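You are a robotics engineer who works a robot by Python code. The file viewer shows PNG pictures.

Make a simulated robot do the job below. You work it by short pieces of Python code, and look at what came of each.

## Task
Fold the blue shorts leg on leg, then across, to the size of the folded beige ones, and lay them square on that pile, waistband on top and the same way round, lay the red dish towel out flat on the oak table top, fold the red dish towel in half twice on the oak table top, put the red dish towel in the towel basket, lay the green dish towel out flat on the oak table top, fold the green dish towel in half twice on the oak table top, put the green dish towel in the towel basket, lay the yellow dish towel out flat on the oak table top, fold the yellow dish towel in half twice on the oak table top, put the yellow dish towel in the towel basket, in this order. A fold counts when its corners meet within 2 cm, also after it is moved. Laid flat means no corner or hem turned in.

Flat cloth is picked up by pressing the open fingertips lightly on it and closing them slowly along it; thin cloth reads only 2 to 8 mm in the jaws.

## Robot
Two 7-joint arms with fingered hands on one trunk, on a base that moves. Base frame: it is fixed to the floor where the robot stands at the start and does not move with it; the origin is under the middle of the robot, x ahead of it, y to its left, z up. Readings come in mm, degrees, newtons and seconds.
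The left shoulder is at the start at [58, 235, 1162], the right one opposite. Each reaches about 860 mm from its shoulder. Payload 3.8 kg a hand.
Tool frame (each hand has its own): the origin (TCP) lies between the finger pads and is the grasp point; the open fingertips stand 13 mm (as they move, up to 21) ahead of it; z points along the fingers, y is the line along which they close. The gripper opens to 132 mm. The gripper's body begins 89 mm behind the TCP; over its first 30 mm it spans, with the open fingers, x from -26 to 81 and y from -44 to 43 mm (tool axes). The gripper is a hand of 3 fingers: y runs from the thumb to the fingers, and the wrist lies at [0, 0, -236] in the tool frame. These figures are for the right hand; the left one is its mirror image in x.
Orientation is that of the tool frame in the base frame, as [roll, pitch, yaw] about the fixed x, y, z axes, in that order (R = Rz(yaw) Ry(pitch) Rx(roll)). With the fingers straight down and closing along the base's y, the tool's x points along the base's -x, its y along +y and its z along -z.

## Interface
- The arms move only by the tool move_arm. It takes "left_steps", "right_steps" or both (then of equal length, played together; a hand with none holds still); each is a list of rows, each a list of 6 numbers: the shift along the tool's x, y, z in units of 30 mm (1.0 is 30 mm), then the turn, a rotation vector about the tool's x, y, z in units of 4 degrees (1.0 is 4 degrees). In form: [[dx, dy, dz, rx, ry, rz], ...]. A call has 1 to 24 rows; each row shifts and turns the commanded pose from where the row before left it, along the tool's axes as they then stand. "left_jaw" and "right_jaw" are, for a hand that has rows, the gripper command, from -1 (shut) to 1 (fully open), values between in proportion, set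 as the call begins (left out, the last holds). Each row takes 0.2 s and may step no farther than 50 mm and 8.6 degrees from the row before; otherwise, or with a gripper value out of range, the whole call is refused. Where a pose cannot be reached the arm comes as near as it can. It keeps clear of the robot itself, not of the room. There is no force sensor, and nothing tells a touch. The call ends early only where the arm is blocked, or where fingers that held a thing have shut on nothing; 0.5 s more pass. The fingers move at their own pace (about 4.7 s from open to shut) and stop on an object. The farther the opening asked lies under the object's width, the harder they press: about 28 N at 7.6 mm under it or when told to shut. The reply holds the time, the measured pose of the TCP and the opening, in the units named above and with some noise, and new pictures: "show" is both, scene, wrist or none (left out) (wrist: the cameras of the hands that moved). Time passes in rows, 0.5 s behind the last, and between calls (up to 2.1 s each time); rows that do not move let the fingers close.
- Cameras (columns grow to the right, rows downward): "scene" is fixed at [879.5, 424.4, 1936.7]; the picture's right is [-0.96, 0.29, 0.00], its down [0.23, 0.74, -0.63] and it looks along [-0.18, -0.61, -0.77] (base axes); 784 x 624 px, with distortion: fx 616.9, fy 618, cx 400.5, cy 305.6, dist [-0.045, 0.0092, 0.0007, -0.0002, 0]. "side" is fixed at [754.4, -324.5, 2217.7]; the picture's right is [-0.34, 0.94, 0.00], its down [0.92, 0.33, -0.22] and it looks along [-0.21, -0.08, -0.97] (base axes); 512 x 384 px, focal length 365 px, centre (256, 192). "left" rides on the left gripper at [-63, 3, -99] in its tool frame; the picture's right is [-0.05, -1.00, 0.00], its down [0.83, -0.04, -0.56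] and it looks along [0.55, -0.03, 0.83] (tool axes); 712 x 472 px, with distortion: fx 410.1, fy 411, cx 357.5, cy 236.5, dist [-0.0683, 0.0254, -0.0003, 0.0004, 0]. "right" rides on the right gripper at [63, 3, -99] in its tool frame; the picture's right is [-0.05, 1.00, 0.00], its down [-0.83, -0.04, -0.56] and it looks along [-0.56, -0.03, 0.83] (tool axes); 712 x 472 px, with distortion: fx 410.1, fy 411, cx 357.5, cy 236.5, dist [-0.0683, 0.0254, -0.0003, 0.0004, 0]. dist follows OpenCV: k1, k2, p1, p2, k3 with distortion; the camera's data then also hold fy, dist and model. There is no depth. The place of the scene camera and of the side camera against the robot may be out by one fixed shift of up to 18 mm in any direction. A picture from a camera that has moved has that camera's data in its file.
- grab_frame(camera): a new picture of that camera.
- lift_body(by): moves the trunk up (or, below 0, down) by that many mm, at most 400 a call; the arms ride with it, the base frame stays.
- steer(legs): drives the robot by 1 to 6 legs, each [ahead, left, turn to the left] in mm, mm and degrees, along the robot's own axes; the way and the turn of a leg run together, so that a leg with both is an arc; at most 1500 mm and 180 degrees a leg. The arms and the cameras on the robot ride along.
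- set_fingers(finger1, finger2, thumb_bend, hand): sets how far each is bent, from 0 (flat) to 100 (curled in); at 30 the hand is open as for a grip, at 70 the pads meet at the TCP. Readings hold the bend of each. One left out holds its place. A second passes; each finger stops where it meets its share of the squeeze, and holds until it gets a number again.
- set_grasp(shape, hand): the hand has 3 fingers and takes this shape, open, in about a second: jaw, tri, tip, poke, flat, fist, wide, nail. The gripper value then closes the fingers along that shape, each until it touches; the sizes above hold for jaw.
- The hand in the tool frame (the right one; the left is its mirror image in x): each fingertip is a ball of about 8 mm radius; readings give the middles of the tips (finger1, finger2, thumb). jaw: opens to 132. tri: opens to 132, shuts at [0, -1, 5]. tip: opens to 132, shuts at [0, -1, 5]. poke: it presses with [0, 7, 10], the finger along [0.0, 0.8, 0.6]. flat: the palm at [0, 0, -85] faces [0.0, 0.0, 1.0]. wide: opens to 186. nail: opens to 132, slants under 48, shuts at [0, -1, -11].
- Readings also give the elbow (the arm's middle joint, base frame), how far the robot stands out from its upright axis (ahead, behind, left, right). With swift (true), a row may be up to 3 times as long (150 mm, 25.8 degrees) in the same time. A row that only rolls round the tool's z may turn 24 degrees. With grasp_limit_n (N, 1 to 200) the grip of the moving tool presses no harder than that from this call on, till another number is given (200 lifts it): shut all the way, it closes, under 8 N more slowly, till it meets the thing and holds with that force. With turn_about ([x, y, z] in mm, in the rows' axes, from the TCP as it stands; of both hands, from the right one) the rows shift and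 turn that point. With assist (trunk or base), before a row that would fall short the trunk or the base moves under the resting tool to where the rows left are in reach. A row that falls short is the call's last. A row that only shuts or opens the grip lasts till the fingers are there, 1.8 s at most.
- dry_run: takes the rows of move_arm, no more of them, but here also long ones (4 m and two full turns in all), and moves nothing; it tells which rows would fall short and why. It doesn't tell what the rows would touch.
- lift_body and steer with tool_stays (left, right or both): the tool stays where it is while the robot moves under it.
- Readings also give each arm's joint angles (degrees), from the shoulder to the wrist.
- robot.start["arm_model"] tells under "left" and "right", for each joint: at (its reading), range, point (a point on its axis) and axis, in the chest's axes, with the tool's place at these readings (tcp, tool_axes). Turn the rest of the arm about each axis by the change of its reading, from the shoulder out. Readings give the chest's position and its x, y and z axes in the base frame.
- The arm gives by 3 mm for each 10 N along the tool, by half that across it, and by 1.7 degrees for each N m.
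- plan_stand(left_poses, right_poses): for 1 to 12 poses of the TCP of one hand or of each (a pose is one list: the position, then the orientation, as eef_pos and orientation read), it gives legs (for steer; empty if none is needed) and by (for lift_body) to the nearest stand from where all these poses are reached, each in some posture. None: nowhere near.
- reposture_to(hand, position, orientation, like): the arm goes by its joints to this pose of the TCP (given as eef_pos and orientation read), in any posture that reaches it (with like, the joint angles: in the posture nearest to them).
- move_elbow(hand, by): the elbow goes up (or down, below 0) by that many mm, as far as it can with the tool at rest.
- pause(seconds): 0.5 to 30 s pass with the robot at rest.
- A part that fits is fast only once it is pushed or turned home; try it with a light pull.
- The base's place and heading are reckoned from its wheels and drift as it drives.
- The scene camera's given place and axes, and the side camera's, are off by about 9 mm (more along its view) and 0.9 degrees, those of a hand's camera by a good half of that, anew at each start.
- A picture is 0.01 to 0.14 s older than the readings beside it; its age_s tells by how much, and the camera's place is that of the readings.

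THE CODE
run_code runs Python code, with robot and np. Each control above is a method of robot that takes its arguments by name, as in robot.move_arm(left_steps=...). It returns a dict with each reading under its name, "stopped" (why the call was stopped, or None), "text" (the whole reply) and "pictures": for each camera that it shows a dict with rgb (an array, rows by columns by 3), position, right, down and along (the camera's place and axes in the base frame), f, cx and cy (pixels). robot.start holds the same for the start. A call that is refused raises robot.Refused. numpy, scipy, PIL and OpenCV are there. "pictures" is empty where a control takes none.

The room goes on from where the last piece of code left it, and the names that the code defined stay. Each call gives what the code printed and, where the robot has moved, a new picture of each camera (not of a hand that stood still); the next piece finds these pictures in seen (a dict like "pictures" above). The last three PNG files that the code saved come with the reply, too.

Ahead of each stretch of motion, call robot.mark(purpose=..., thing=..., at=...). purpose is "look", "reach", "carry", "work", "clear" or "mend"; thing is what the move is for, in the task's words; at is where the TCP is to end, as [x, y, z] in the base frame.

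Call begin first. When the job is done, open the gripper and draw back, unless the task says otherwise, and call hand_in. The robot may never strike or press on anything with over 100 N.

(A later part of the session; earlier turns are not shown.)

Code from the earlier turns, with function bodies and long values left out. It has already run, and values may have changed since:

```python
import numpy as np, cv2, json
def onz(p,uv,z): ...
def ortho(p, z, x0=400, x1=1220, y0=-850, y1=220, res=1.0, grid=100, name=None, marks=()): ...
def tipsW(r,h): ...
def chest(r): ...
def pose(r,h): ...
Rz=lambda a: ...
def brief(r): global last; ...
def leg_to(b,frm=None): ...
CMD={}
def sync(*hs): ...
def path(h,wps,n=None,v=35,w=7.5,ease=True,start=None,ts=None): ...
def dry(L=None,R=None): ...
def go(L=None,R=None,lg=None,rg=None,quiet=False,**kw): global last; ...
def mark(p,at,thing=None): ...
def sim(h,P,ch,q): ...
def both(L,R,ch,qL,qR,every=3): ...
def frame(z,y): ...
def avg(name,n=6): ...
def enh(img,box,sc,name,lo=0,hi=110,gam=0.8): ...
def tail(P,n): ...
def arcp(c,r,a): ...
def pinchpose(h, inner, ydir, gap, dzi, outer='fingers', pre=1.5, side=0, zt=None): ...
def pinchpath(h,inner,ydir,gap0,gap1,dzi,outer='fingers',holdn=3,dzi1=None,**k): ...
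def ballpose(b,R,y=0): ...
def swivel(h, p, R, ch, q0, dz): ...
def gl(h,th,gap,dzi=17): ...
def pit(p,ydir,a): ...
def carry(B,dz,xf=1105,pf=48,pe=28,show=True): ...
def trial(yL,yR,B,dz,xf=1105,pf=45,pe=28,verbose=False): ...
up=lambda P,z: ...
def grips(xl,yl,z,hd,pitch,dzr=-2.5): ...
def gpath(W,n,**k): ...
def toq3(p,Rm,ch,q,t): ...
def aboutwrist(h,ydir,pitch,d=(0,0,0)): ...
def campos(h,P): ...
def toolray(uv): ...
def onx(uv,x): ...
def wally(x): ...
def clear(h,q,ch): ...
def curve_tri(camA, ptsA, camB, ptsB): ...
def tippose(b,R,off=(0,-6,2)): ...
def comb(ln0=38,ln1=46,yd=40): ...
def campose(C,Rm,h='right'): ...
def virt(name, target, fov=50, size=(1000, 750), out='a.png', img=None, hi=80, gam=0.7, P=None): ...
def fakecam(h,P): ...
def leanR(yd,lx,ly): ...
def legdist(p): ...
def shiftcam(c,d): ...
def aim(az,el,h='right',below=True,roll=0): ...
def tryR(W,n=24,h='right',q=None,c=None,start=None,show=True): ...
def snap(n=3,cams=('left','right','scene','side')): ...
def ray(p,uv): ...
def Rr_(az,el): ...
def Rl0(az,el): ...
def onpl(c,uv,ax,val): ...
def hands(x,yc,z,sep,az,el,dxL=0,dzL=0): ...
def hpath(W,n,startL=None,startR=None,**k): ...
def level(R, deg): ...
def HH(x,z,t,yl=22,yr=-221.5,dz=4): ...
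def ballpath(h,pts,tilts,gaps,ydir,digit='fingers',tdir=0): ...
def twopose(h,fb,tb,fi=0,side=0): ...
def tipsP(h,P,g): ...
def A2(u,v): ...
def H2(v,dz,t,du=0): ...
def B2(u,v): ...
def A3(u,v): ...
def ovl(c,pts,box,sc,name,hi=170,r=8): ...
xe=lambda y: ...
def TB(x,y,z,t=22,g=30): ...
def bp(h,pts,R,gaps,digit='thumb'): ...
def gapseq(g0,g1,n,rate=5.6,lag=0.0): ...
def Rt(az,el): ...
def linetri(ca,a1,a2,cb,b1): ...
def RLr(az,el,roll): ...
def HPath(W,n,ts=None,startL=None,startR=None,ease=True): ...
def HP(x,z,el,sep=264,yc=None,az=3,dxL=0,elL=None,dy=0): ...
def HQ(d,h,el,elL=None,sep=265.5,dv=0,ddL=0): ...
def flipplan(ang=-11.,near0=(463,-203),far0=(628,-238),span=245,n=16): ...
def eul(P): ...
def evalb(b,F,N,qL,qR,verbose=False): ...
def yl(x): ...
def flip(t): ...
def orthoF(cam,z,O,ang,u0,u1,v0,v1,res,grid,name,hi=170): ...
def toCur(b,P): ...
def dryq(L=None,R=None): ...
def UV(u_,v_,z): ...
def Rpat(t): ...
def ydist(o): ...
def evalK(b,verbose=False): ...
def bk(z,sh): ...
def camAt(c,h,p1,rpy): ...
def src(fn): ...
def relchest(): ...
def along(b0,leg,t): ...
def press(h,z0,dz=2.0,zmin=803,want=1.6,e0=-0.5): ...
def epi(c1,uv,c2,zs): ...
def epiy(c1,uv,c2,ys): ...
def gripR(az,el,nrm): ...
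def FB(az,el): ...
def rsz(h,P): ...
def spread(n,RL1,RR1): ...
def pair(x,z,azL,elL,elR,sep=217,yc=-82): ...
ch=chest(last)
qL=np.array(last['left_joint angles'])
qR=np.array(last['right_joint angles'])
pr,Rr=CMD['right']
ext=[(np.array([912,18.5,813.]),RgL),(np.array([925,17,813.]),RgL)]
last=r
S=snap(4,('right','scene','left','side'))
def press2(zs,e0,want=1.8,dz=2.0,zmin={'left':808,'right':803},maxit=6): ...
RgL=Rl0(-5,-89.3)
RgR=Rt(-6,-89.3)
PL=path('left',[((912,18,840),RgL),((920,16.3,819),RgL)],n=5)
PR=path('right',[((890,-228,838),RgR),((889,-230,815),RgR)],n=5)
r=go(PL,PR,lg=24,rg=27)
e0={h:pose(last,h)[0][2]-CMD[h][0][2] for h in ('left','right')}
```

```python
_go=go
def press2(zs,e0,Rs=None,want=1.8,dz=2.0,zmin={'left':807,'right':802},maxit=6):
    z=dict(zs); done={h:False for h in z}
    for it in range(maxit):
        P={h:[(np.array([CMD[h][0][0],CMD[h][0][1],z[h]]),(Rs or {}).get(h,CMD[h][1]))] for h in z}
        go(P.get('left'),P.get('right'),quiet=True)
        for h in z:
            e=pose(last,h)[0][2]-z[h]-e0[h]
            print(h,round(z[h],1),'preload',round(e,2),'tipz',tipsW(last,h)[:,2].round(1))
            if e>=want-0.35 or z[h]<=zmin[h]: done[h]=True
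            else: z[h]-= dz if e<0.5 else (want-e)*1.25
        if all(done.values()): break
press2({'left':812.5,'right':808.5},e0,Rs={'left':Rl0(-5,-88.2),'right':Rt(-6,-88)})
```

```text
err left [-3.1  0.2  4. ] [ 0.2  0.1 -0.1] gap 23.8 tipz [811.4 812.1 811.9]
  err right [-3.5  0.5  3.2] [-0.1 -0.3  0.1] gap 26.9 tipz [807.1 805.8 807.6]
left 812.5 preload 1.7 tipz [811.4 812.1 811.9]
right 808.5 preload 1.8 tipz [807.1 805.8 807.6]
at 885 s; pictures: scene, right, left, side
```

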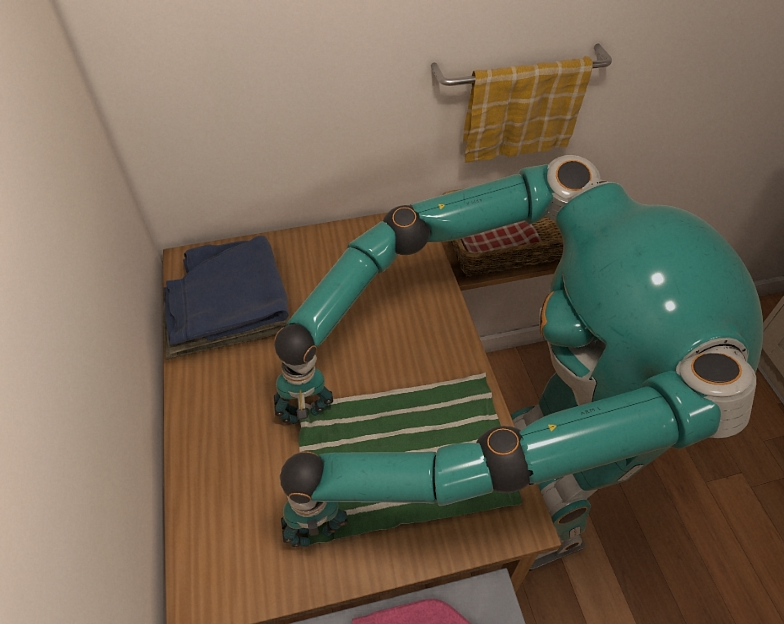

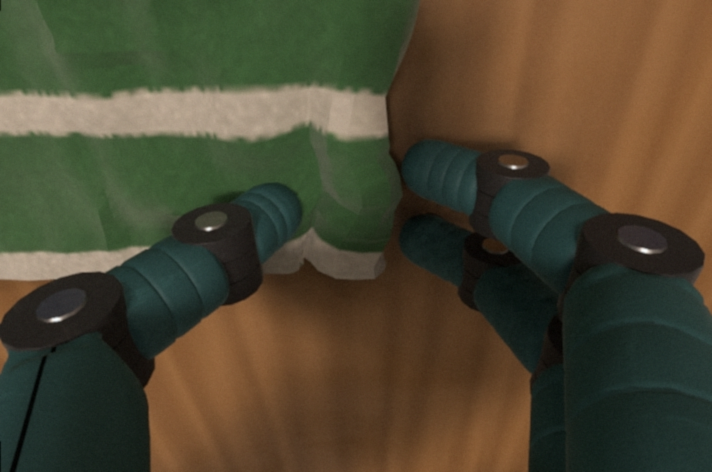

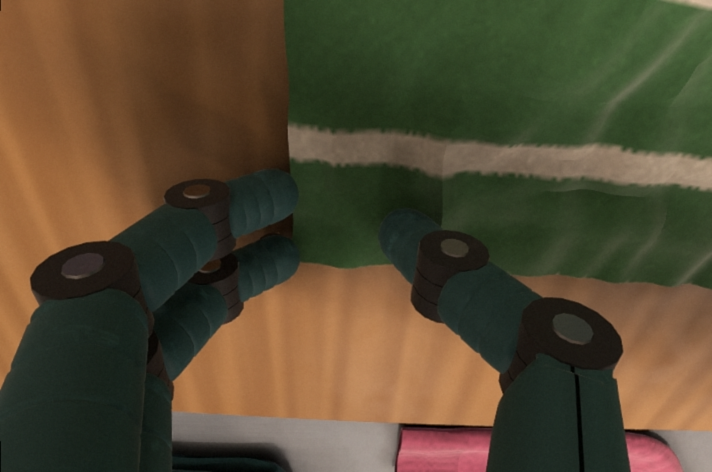

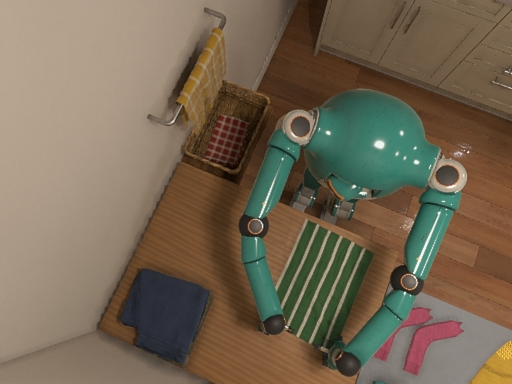

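```python
def closeStill(h,g0,digit,n,dz=-0.3,gend=-6):
    p,R=CMD[h]; sg=1 if digit=='fingers' else -1
    b=p+R@np.array([0,sg*(g0/2+8.3),4.6])+np.array([0,0,dz])
    return bp(h,[b]*n,R,gapseq(g0,gend,n,lag=0.3),digit=digit)
PL=closeStill('left',23.8,'thumb',9); PR=closeStill('right',26.9,'thumb',9)
r=go(PL,PR,lg=0,rg=0)
print(last['left_fingertips'],last['right_fingertips'])
S=snap(3,('right','left'))
enh(S['right']['rgb'],(200,60,520,330),3.3,'a.png',lo=0,hi=120,gam=0.7)
enh(S['left']['rgb'],(200,60,520,330),3.3,'b.png',lo=0,hi=100,gam=0.7)
```

```text
t 887.3 stopped None base [246.1, -116.6, -0.3] chest [262.7, -120.1, 1144.6] trunk [-441.0, 41.0]
  left [902.7, 17.5, 815.8] [178.1, -0.1, 85.0] gap 0.0 q [  98.   30.  -86.   40.  -84.   75. -154.] el [ 630.  139. 1116.]
  right [871.0, -227.4, 811.9] [177.7, 0.0, 84.1] gap 0.0 q [ 97.  32. -84.  54.  91. -75.  48.] el [ 626. -398. 1116.]
  err left [-2.5 -0.1  4.1] [ 0.1 -0.1 -0. ] gap 0.0 tipz [810.3 810.4 811.3]
  err right [-1.7  0.9  4.3] [-0.  -0.3  0.1] gap 0.0 tipz [805.9 805.7 806.7]
[[-12.1, 3.2, 5.6], [11.6, 4.4, 5.6], [-0.4, -4.6, 4.3]] [[12.9, 7.1, 6.3], [-11.5, 6.6, 6.5], [0.1, -6.8, 4.9]]
at 887 s; pictures: scene, right, left, side, a.png, b.png
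```

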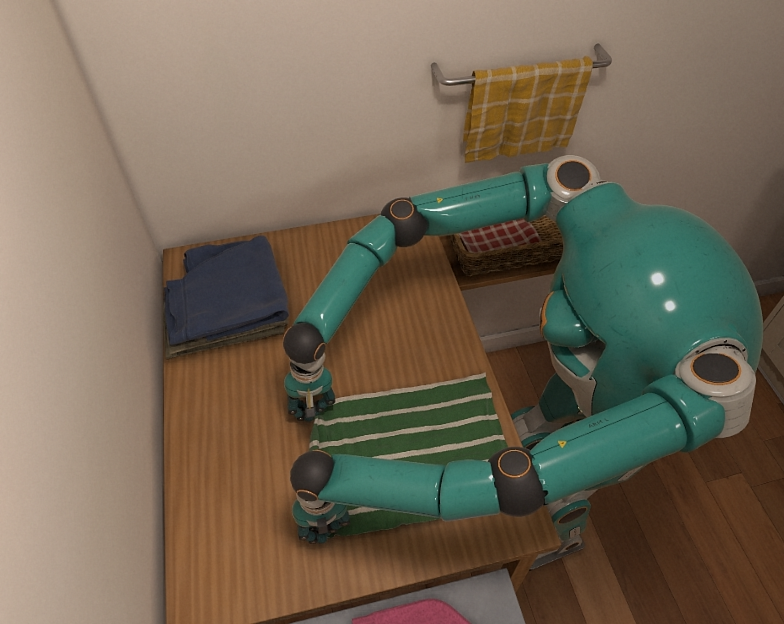

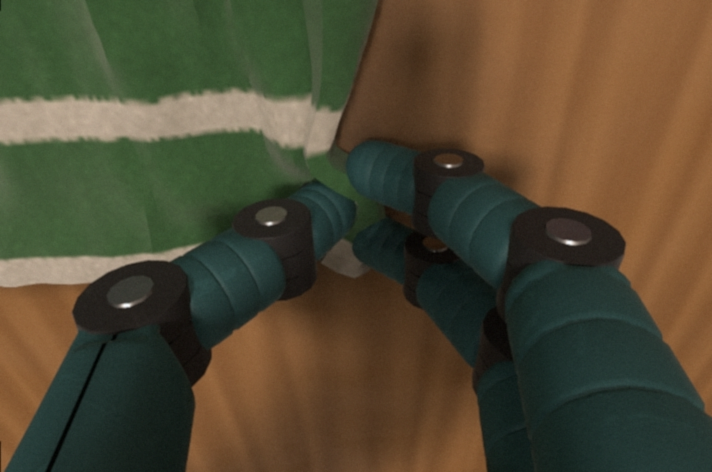

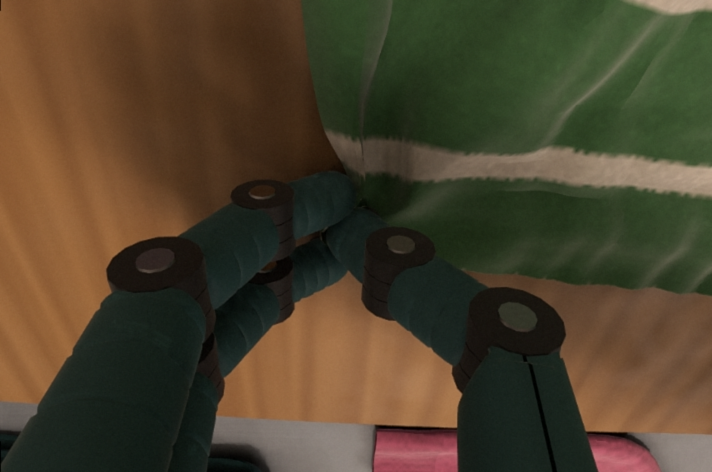

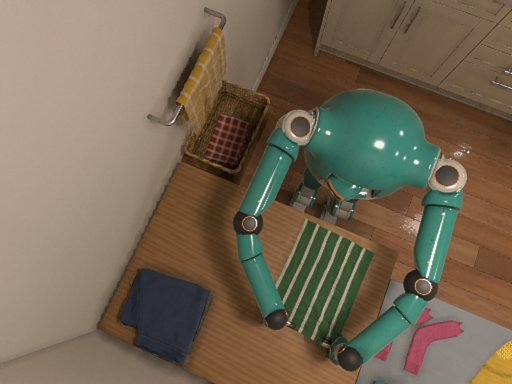

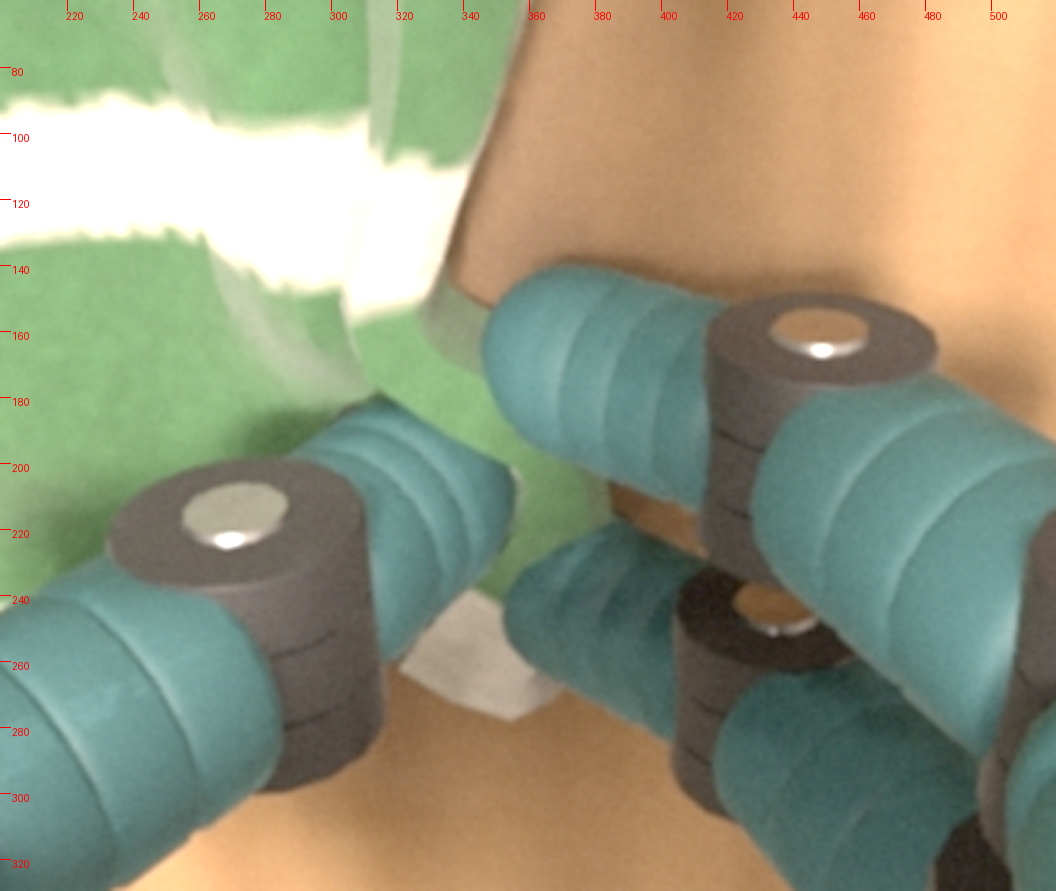

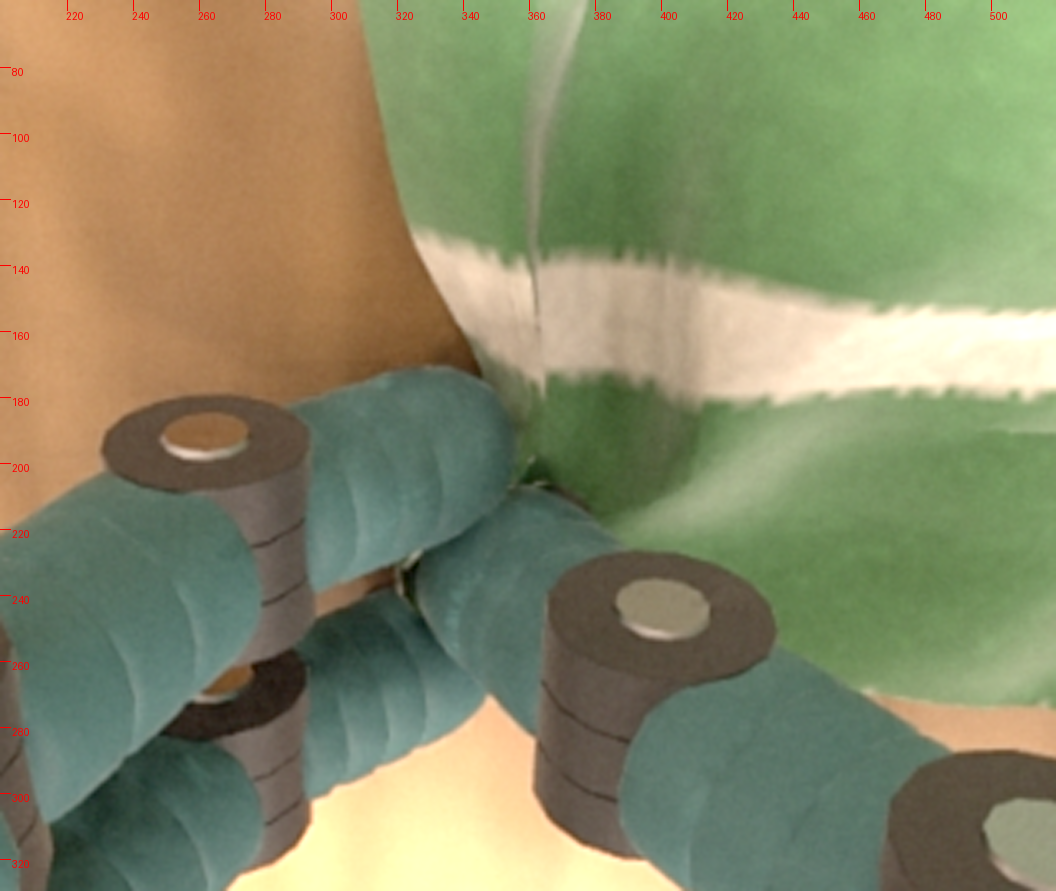

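```python
a_=np.array([np.cos(np.radians(-5.1)),np.sin(np.radians(-5.1)),0]); l_=np.array([-a_[1],a_[0],0])
pl,Rl=CMD['left']; pr,Rr=CMD['right']
pl0,pr0=pl.copy(),pr.copy()
def fw(d,h,el): return ((pl0-d*a_+np.array([0,0,h]),Rl0(-5,el)),(pr0-d*a_+np.array([0,0,h+2]),Rt(-6,el)))
Ws=[fw(6,14,-88),fw(40,52,-87),fw(92,88,-84)]
PL,PR=HPath(Ws,8)
dry(PL,PR)
mark('work',(545,-73,825))
r=go(PL,PR)
print(last['left_fingertips'],last['right_fingertips'])
```

```text
every row is in reach
t 889.4 stopped None base [246.2, -116.6, -0.3] chest [262.9, -120.1, 1146.0] trunk [-441.0, 41.0]
  left [811.0, 26.1, 901.9] [173.7, -0.2, 85.0] gap 0.0 q [ 105.   54.  -87.   89.  -87.   74. -127.] el [ 599.  254. 1194.]
  right [778.7, -219.0, 899.5] [173.8, 0.1, 84.1] gap 0.0 q [104.  49. -84.  94.  89. -78.  73.] el [ 608. -473. 1182.]
  err left [-2.5  0.3  2.2] [ 0.2 -0.3 -0. ] gap 0.0 tipz [896.6 896.9 898.7]
  err right [-2.3  1.1  1.9] [-0.1 -0.2  0.1] gap 0.0 tipz [893.7 893.8 895.1]
[[-12.1, 3.2, 5.6], [11.6, 4.4, 5.6], [0.4, -5.6, 2.6]] [[12.8, 5.9, 6.5], [-11.5, 6.6, 6.5], [0.7, -7.1, 3.7]]
at 889 s; pictures: scene, right, left, side
```

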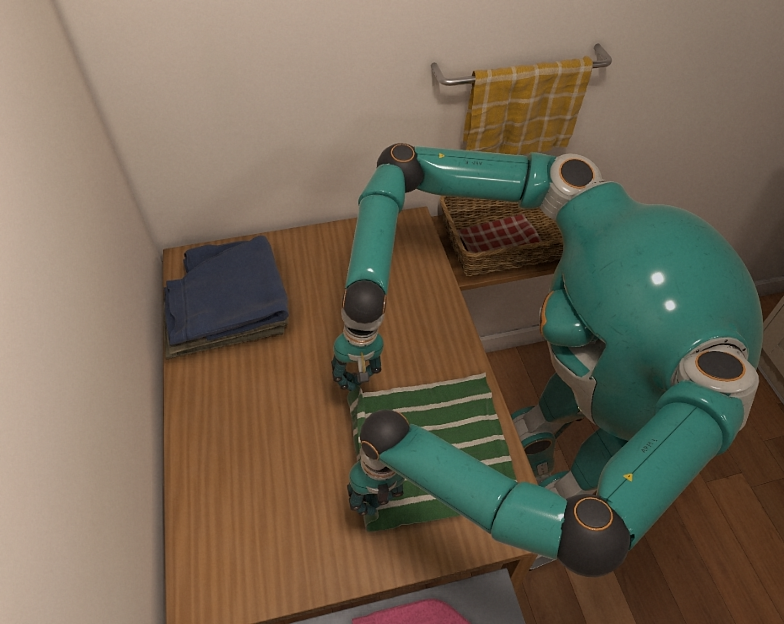

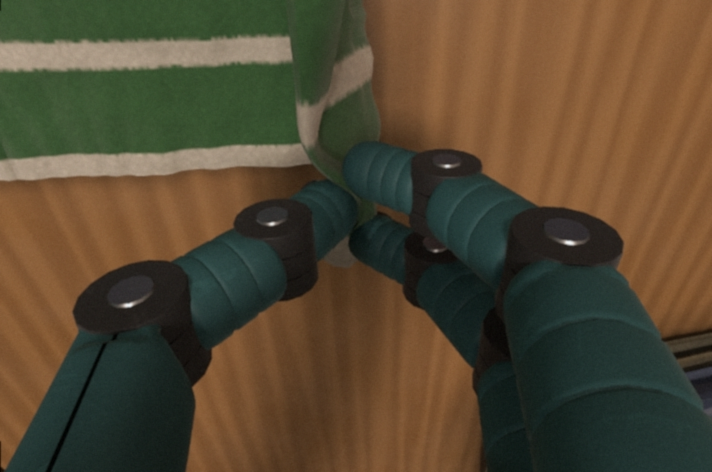

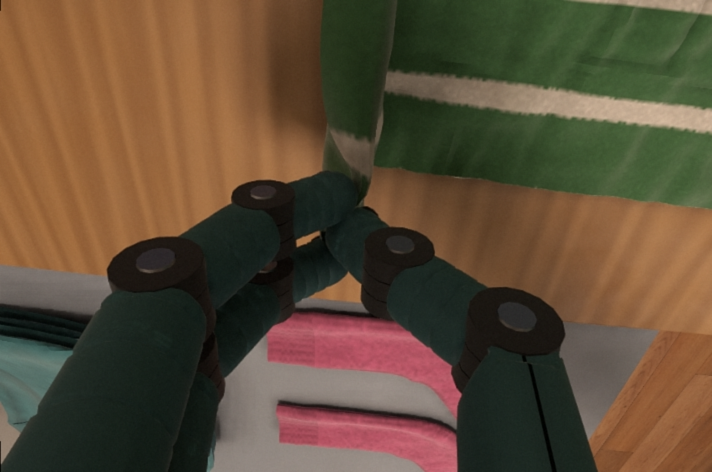

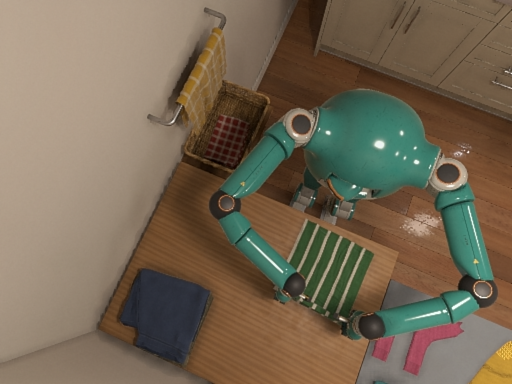

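```python
b=last['robot x, y, heading']
r=robot.steer(legs=[leg_to((b[0]-134.5,b[1]+12,b[2]))]); last=r; sync(); brief(r)
S=snap(4,('scene','side','left','right'))
ortho(S['scene'],803,430,850,-300,130,res=0.45,grid=50,name='a.png')
ortho(S['side'],803,430,850,-300,130,res=0.45,grid=50,name='b.png')
```

```text
t 891.5 stopped None base [115.1, -104.2, -0.1] chest [131.6, -107.8, 1145.8] trunk [-441.0, 40.0]
  left [678.7, 40.0, 901.0] [173.8, -0.2, 85.2] gap 0.0 q [ 105.   54.  -87.   89.  -87.   74. -128.] el [ 466.  267. 1194.]
  right [647.5, -205.6, 899.0] [173.9, 0.2, 84.3] gap 0.0 q [104.  49. -84.  94.  89. -79.  73.] el [ 478. -460. 1182.]
at 892 s; pictures: scene, right, left, side, a.png, b.png
```

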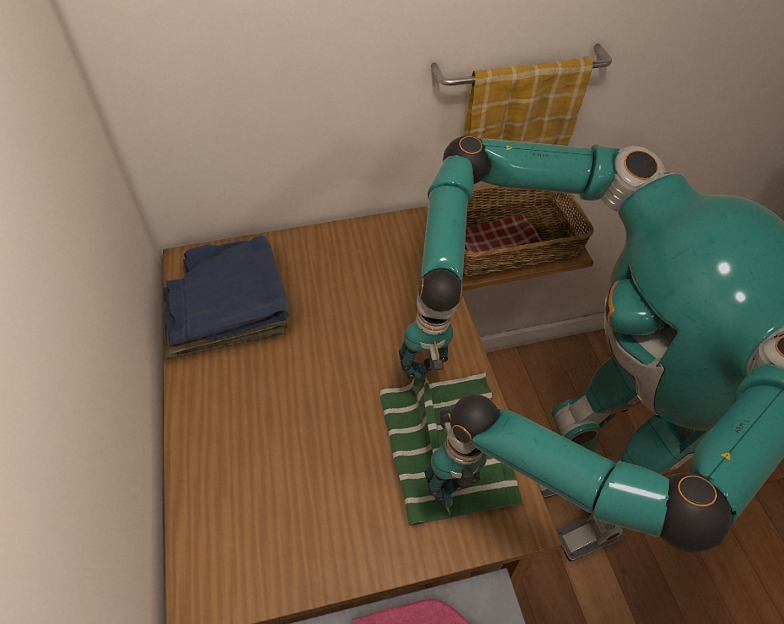

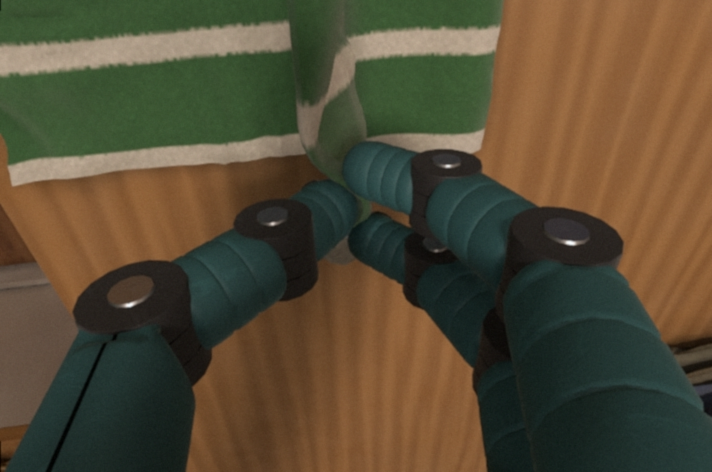

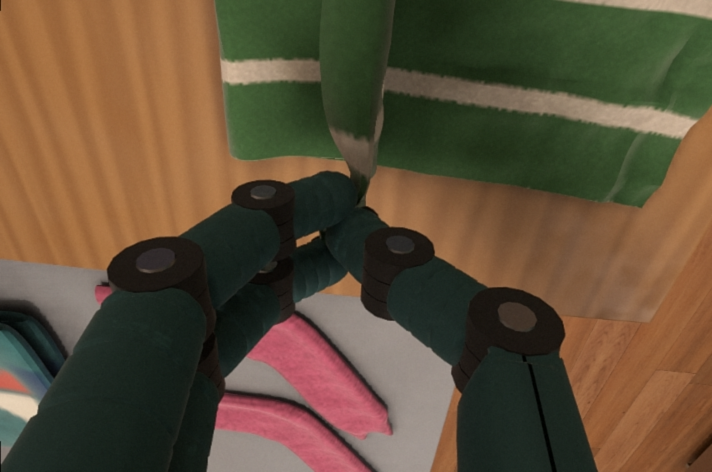

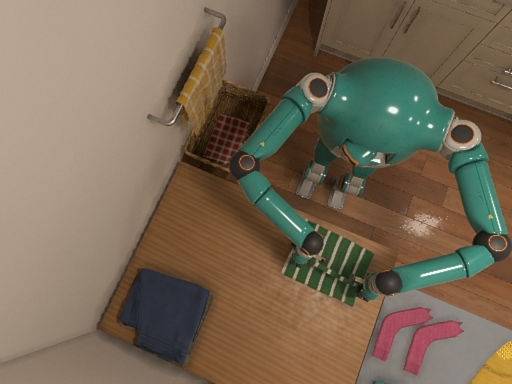

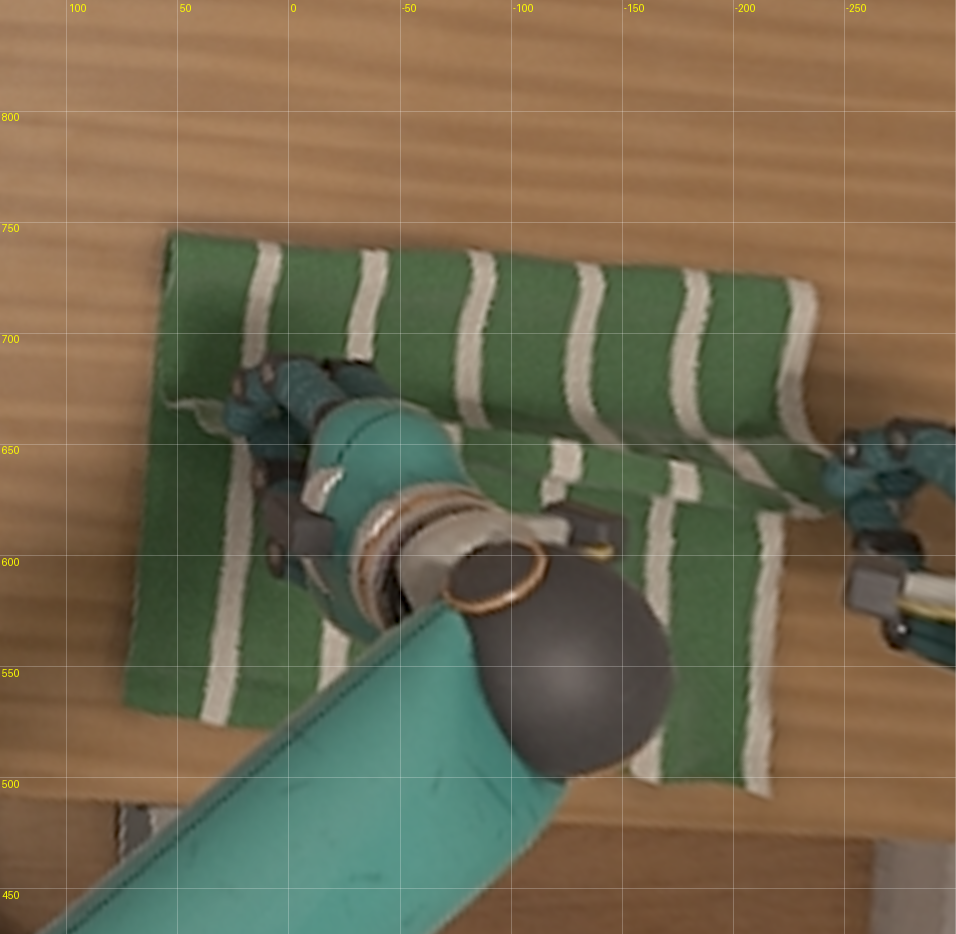

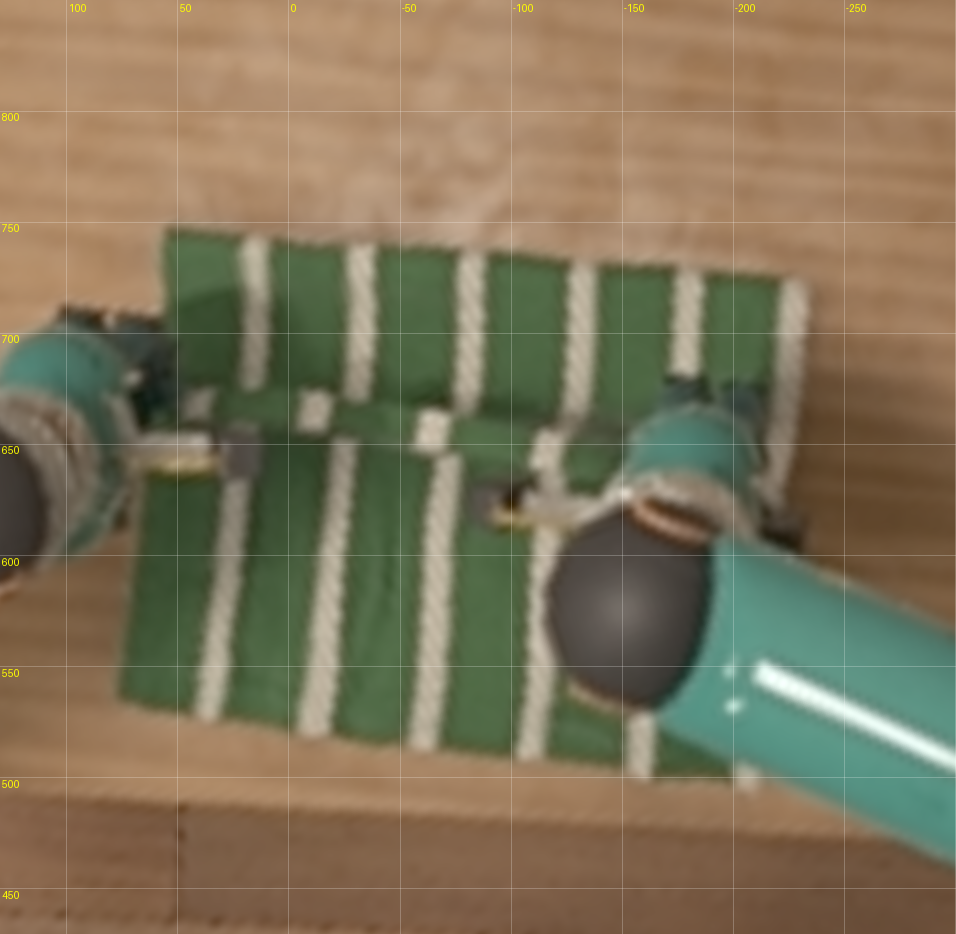

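```python
cl,cr=S['left'],S['right']
print('C3',onz(cl,(643,207),804),onz(cl,(560,192),804),'apexL',onz(cl,(232,157),808))
print('C4',onz(cr,(13,186),800),onz(cr,(200,166),800),'apexR',onz(cr,(483,153),804))
print('scene C3',onz(S['scene'],(521,504),802),'C4',onz(S['scene'],(485.5,373),802))
print(tipsW(last,'left'),tipsW(last,'right'))
enh(cl['rgb'],(200,0,712,260),2.3,'a.png',lo=0,hi=110,gam=0.7)
enh(cr['rgb'],(0,0,512,280),2.3,'b.png',lo=0,hi=130,gam=0.7)
```

```text
C3 [534.5  77.8 804. ] [578.7  70.4 804. ] apexL [748.3  52.4 808. ]
C4 [ 482.3 -212.7  800. ] [ 577.5 -220.1  800. ] apexR [ 720.2 -237.2  804. ]
scene C3 [533.5  75.8 802. ] C4 [ 491.4 -213.8  802. ]
[[681.5  27.6 895.7]
 [684.6  51.2 895.9]
 [673.5  40.9 897.8]] [[ 655.3 -193.5  893.1]
 [ 653.6 -217.8  893.3]
 [ 640.9 -204.3  894.6]]
at 892 s; pictures: a.png, b.png
```

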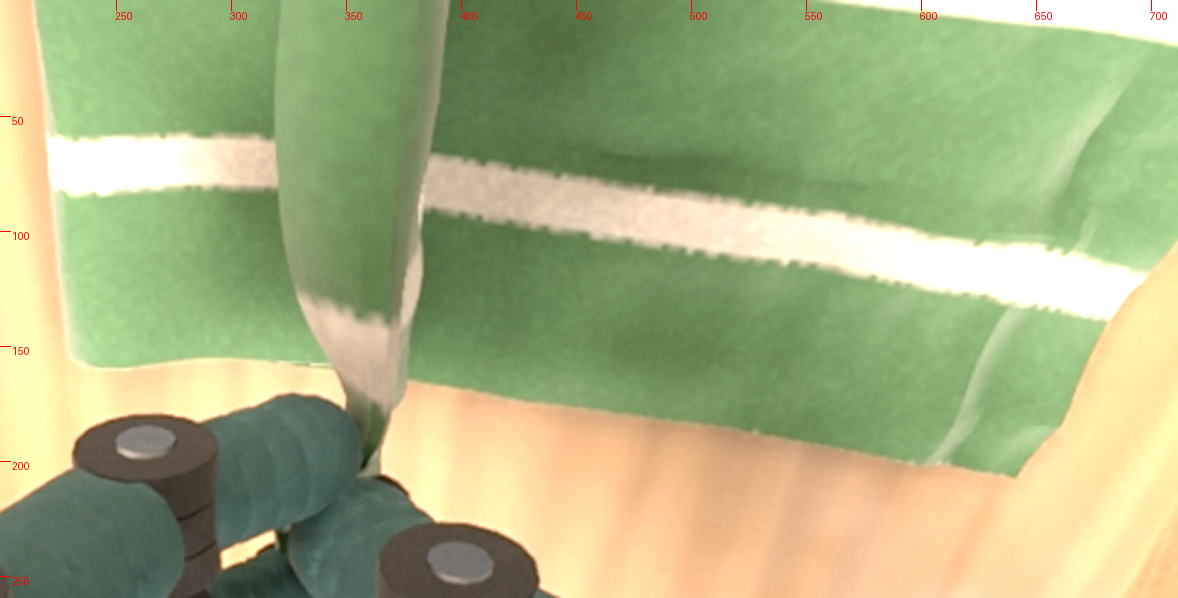

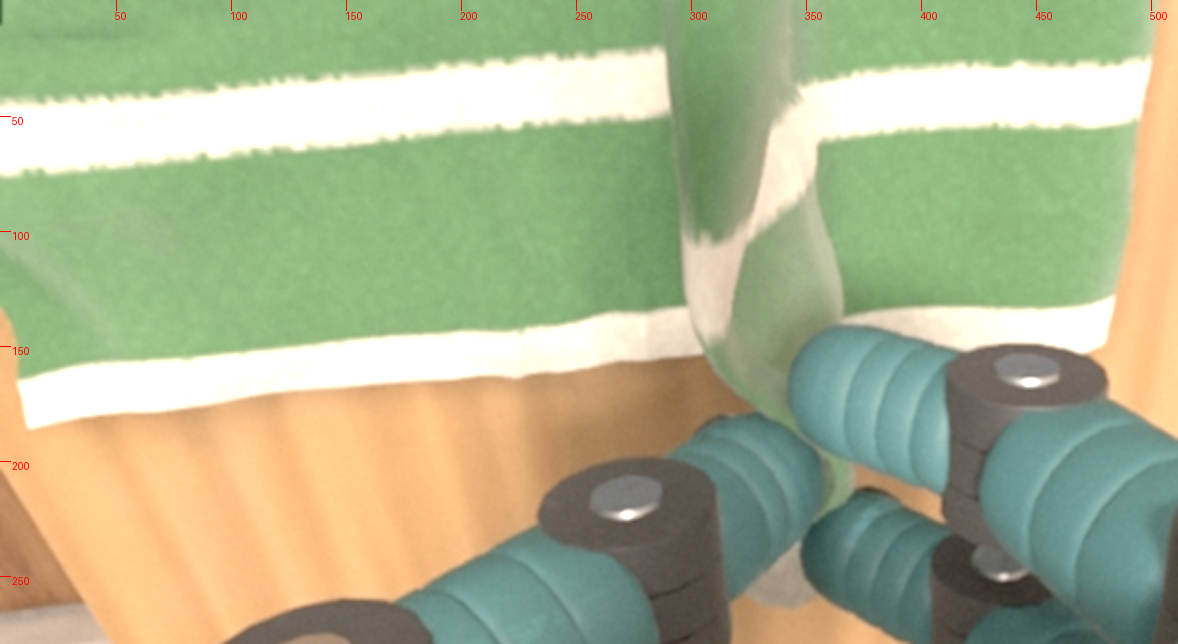

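```python
Ws=[((np.array([634,45.5,864.]),Rl0(-5,-72)),(np.array([598,-200,861.]),Rt(-6,-72))),
    ((np.array([594,49.6,833.]),Rl0(-5,-58)),(np.array([555,-195.3,829.]),Rt(-6,-58)))]
PL,PR=HPath(Ws,8)
both(PL,PR,chest(last),np.array(last['left_joint angles']),np.array(last['right_joint angles']),3); dry(PL,PR)
r=go(PL,PR)
S=snap(4,('scene','side','left','right'))
ortho(S['scene'],803,430,800,-300,130,res=0.38,grid=50,name='a.png')
ortho(S['side'],803,430,800,-300,130,res=0.38,grid=50,name='b.png')
```

```text
0 L 0 [671.  41. 895.] [ 104.   55.  -88.   93.  -90.   72. -124.] R 0 [ 639. -205.  893.] [103.  50. -84.  97.  86. -77.  77.] elR [ 476. -464. 1181.] d 246
3 L 0 [632.  46. 862.] [ 101.   62.  -92.  113. -110.   65. -105.] R 0 [ 595. -200.  859.] [101.  51. -89. 115.  67. -75.  98.] elR [ 473. -474. 1170.] d 247
6 L 0 [599.  49. 837.] [  94.   64.  -95.  127. -136.   66.  -87.] R 0 [ 560. -196.  833.] [ 98.  47. -95. 127.  46. -83. 116.] elR [ 478. -461. 1143.] d 246
7 L 0 [594.  50. 833.] [  93.   64.  -95.  128. -140.   67.  -84.] R 0 [ 555. -195.  829.] [ 97.  46. -96. 128.  43. -85. 118.] elR [ 479. -457. 1136.] d 246
every row is in reach
t 893.6 stopped None base [114.9, -104.2, -0.1] chest [130.7, -108.0, 1146.3] trunk [-441.0, 40.0]
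  left [593.8, 49.3, 833.6] [148.1, 0.1, 85.2] gap 0.0 q [  92.   64.  -94.  128. -140.   68.  -85.] el [ 427.  333. 1151.]
  right [554.4, -195.7, 829.4] [148.1, -0.2, 84.0] gap 0.0 q [ 96.  46. -96. 128.  43. -85. 118.] el [ 477. -460. 1134.]
  err left [-0.2 -0.3  0.6] [-0.1  0.1  0.2] gap 0.0 tipz [831.  830.7 827.4]
  err right [-0.6 -0.4  0.4] [0.2 0.1 0. ] gap 0.0 tipz [827.  827.3 822.5]
at 894 s; pictures: scene, right, left, side, a.png, b.png
```

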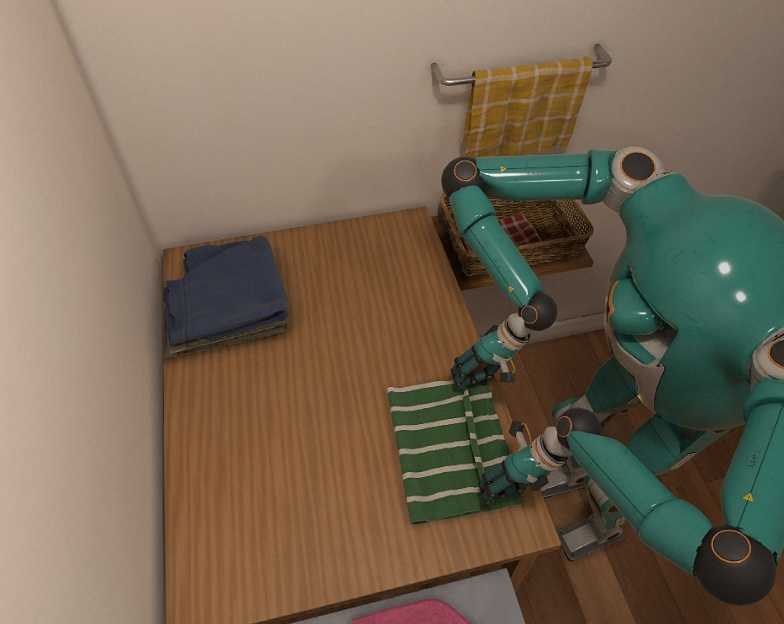

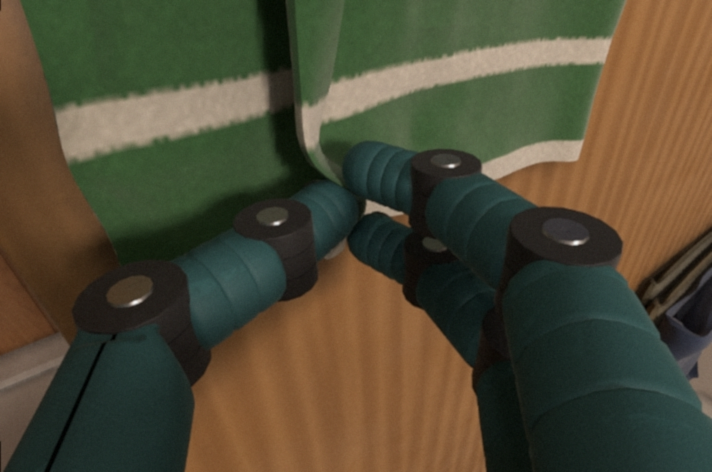

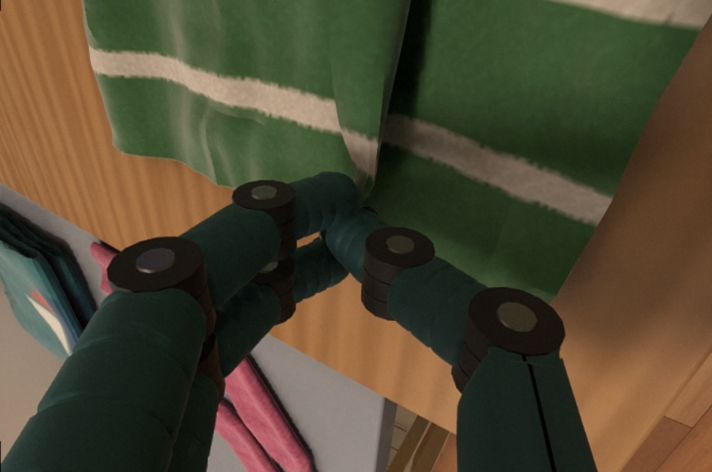

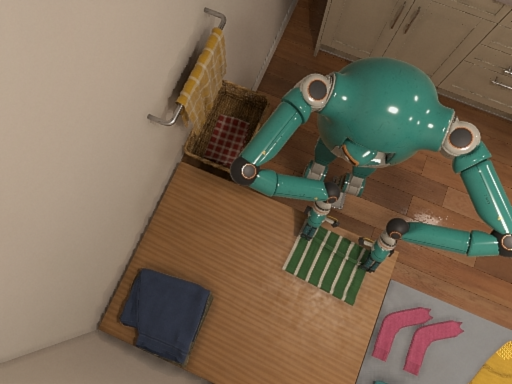

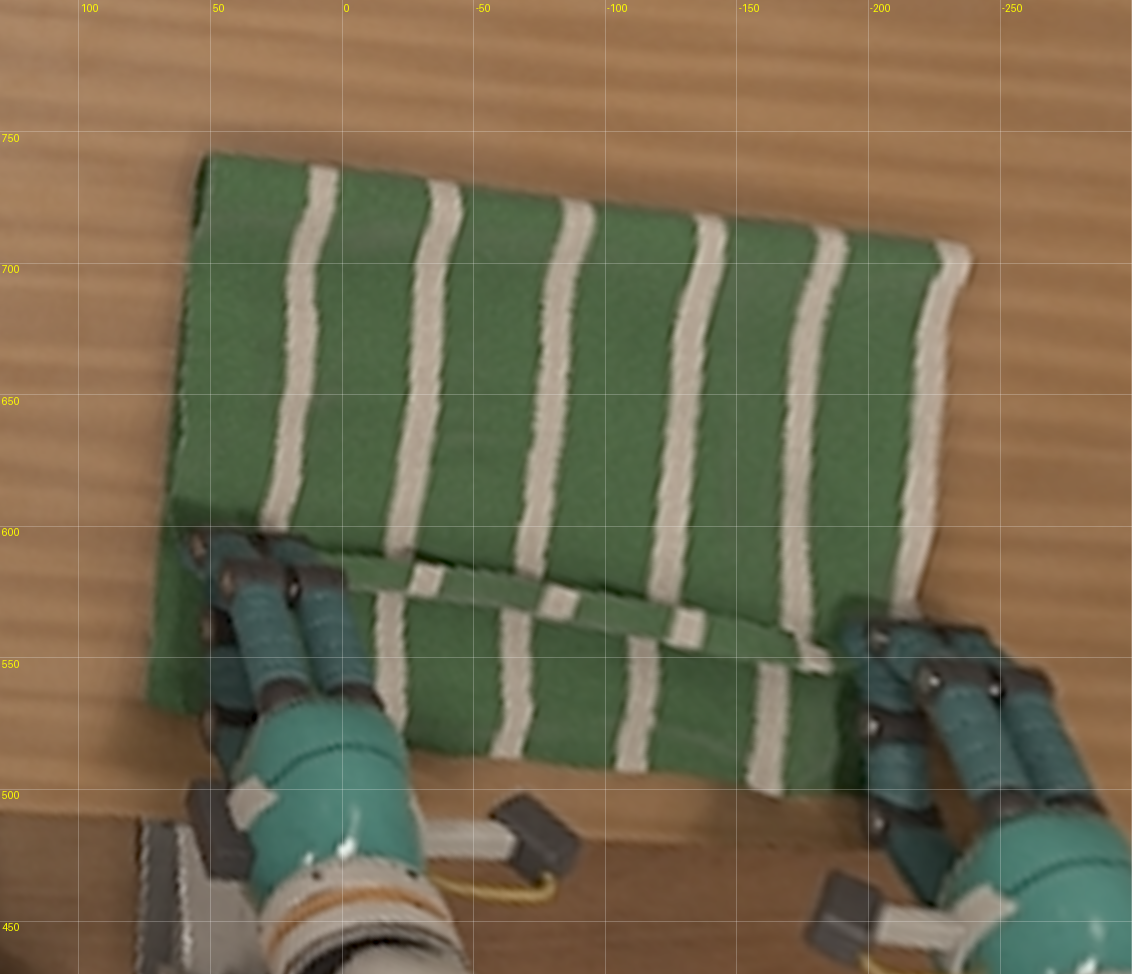

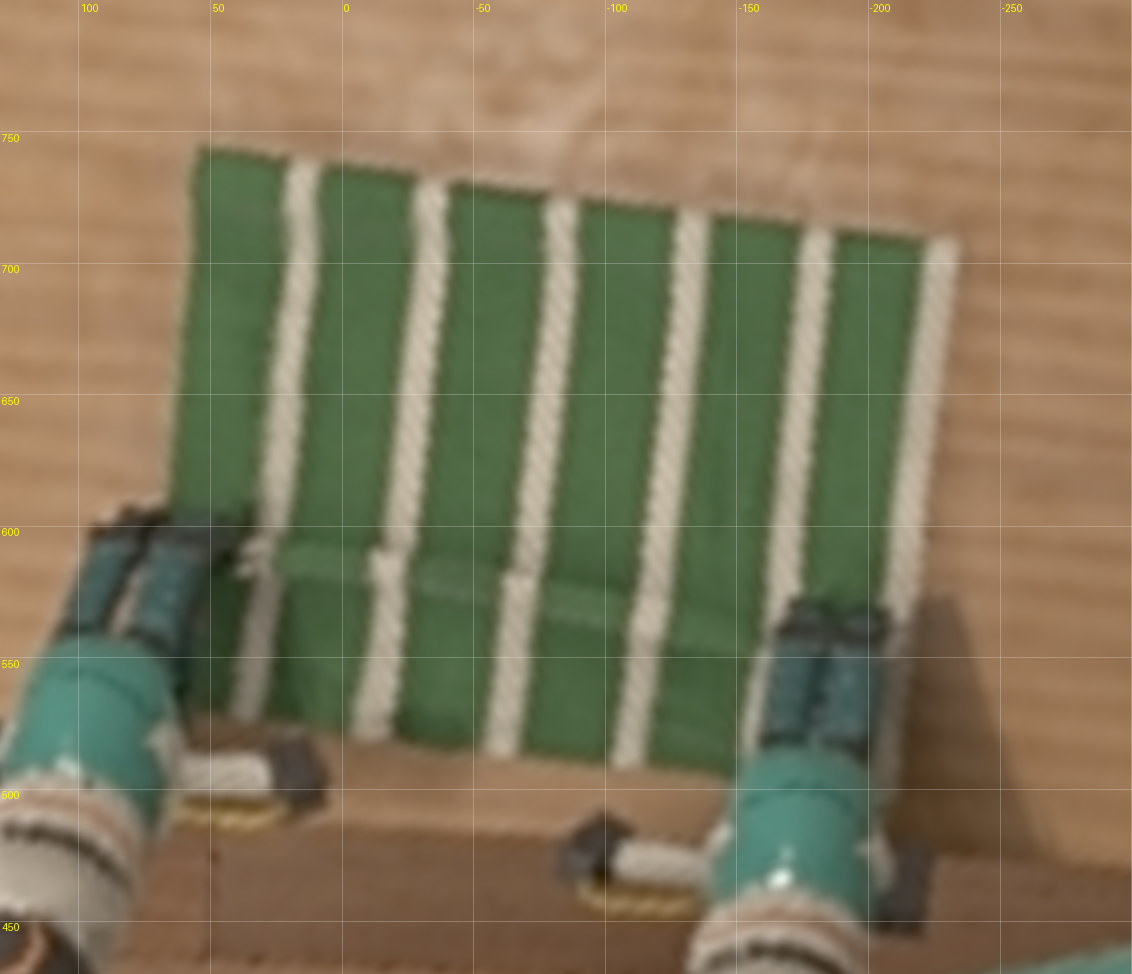

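```python
pl,Rl=CMD['left']; pr,Rr=CMD['right']
Ws=[((pl-33*a_+np.array([0,0.5,-8]),Rl0(-5,-58)),(pr-37*a_+np.array([0,0,-8]),Rt(-6,-58)))]
PL,PR=HPath(Ws,4)
both(PL,PR,chest(last),np.array(last['left_joint angles']),np.array(last['right_joint angles']),3); dry(PL,PR)
r=go(PL,PR)
S=snap(4,('scene','side','left','right'))
ortho(S['scene'],803,430,800,-300,130,res=0.38,grid=50,name='a.png')
ortho(S['side'],803,430,800,-300,130,res=0.38,grid=50,name='b.png')
```

```text
0 L 0 [589.  50. 832.] [  92.   64.  -94.  129. -141.   68.  -84.] R 0 [ 549. -195.  828.] [ 96.  46. -96. 129.  42. -86. 119.] elR [ 478. -457. 1131.] d 246
3 L 0 [561.  53. 825.] [  90.   65.  -95.  134. -145.   71.  -81.] R 0 [ 518. -192.  821.] [ 95.  43. -97. 133.  40. -90. 124.] elR [ 480. -448. 1119.] d 247
every row is in reach
t 894.8 stopped None base [114.9, -104.2, -0.1] chest [130.8, -107.9, 1146.1] trunk [-441.0, 40.0]
  left [560.6, 53.2, 825.2] [148.2, 0.1, 85.2] gap 0.0 q [  90.   65.  -95.  134. -144.   71.  -81.] el [ 420.  340. 1141.]
  right [517.4, -191.8, 821.2] [148.2, 0.0, 84.0] gap 0.0 q [ 95.  43. -97. 133.  41. -90. 124.] el [ 480. -448. 1120.]
  err left [-0.5  0.2  0.2] [-0.1  0.2  0.2] gap 0.0 tipz [822.5 822.3 819. ]
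  err right [-0.7  0.2  0.2] [ 0.   0.2 -0. ] gap 0.0 tipz [818.8 819.2 814.3]
at 895 s; pictures: scene, right, left, side, a.png, b.png
```

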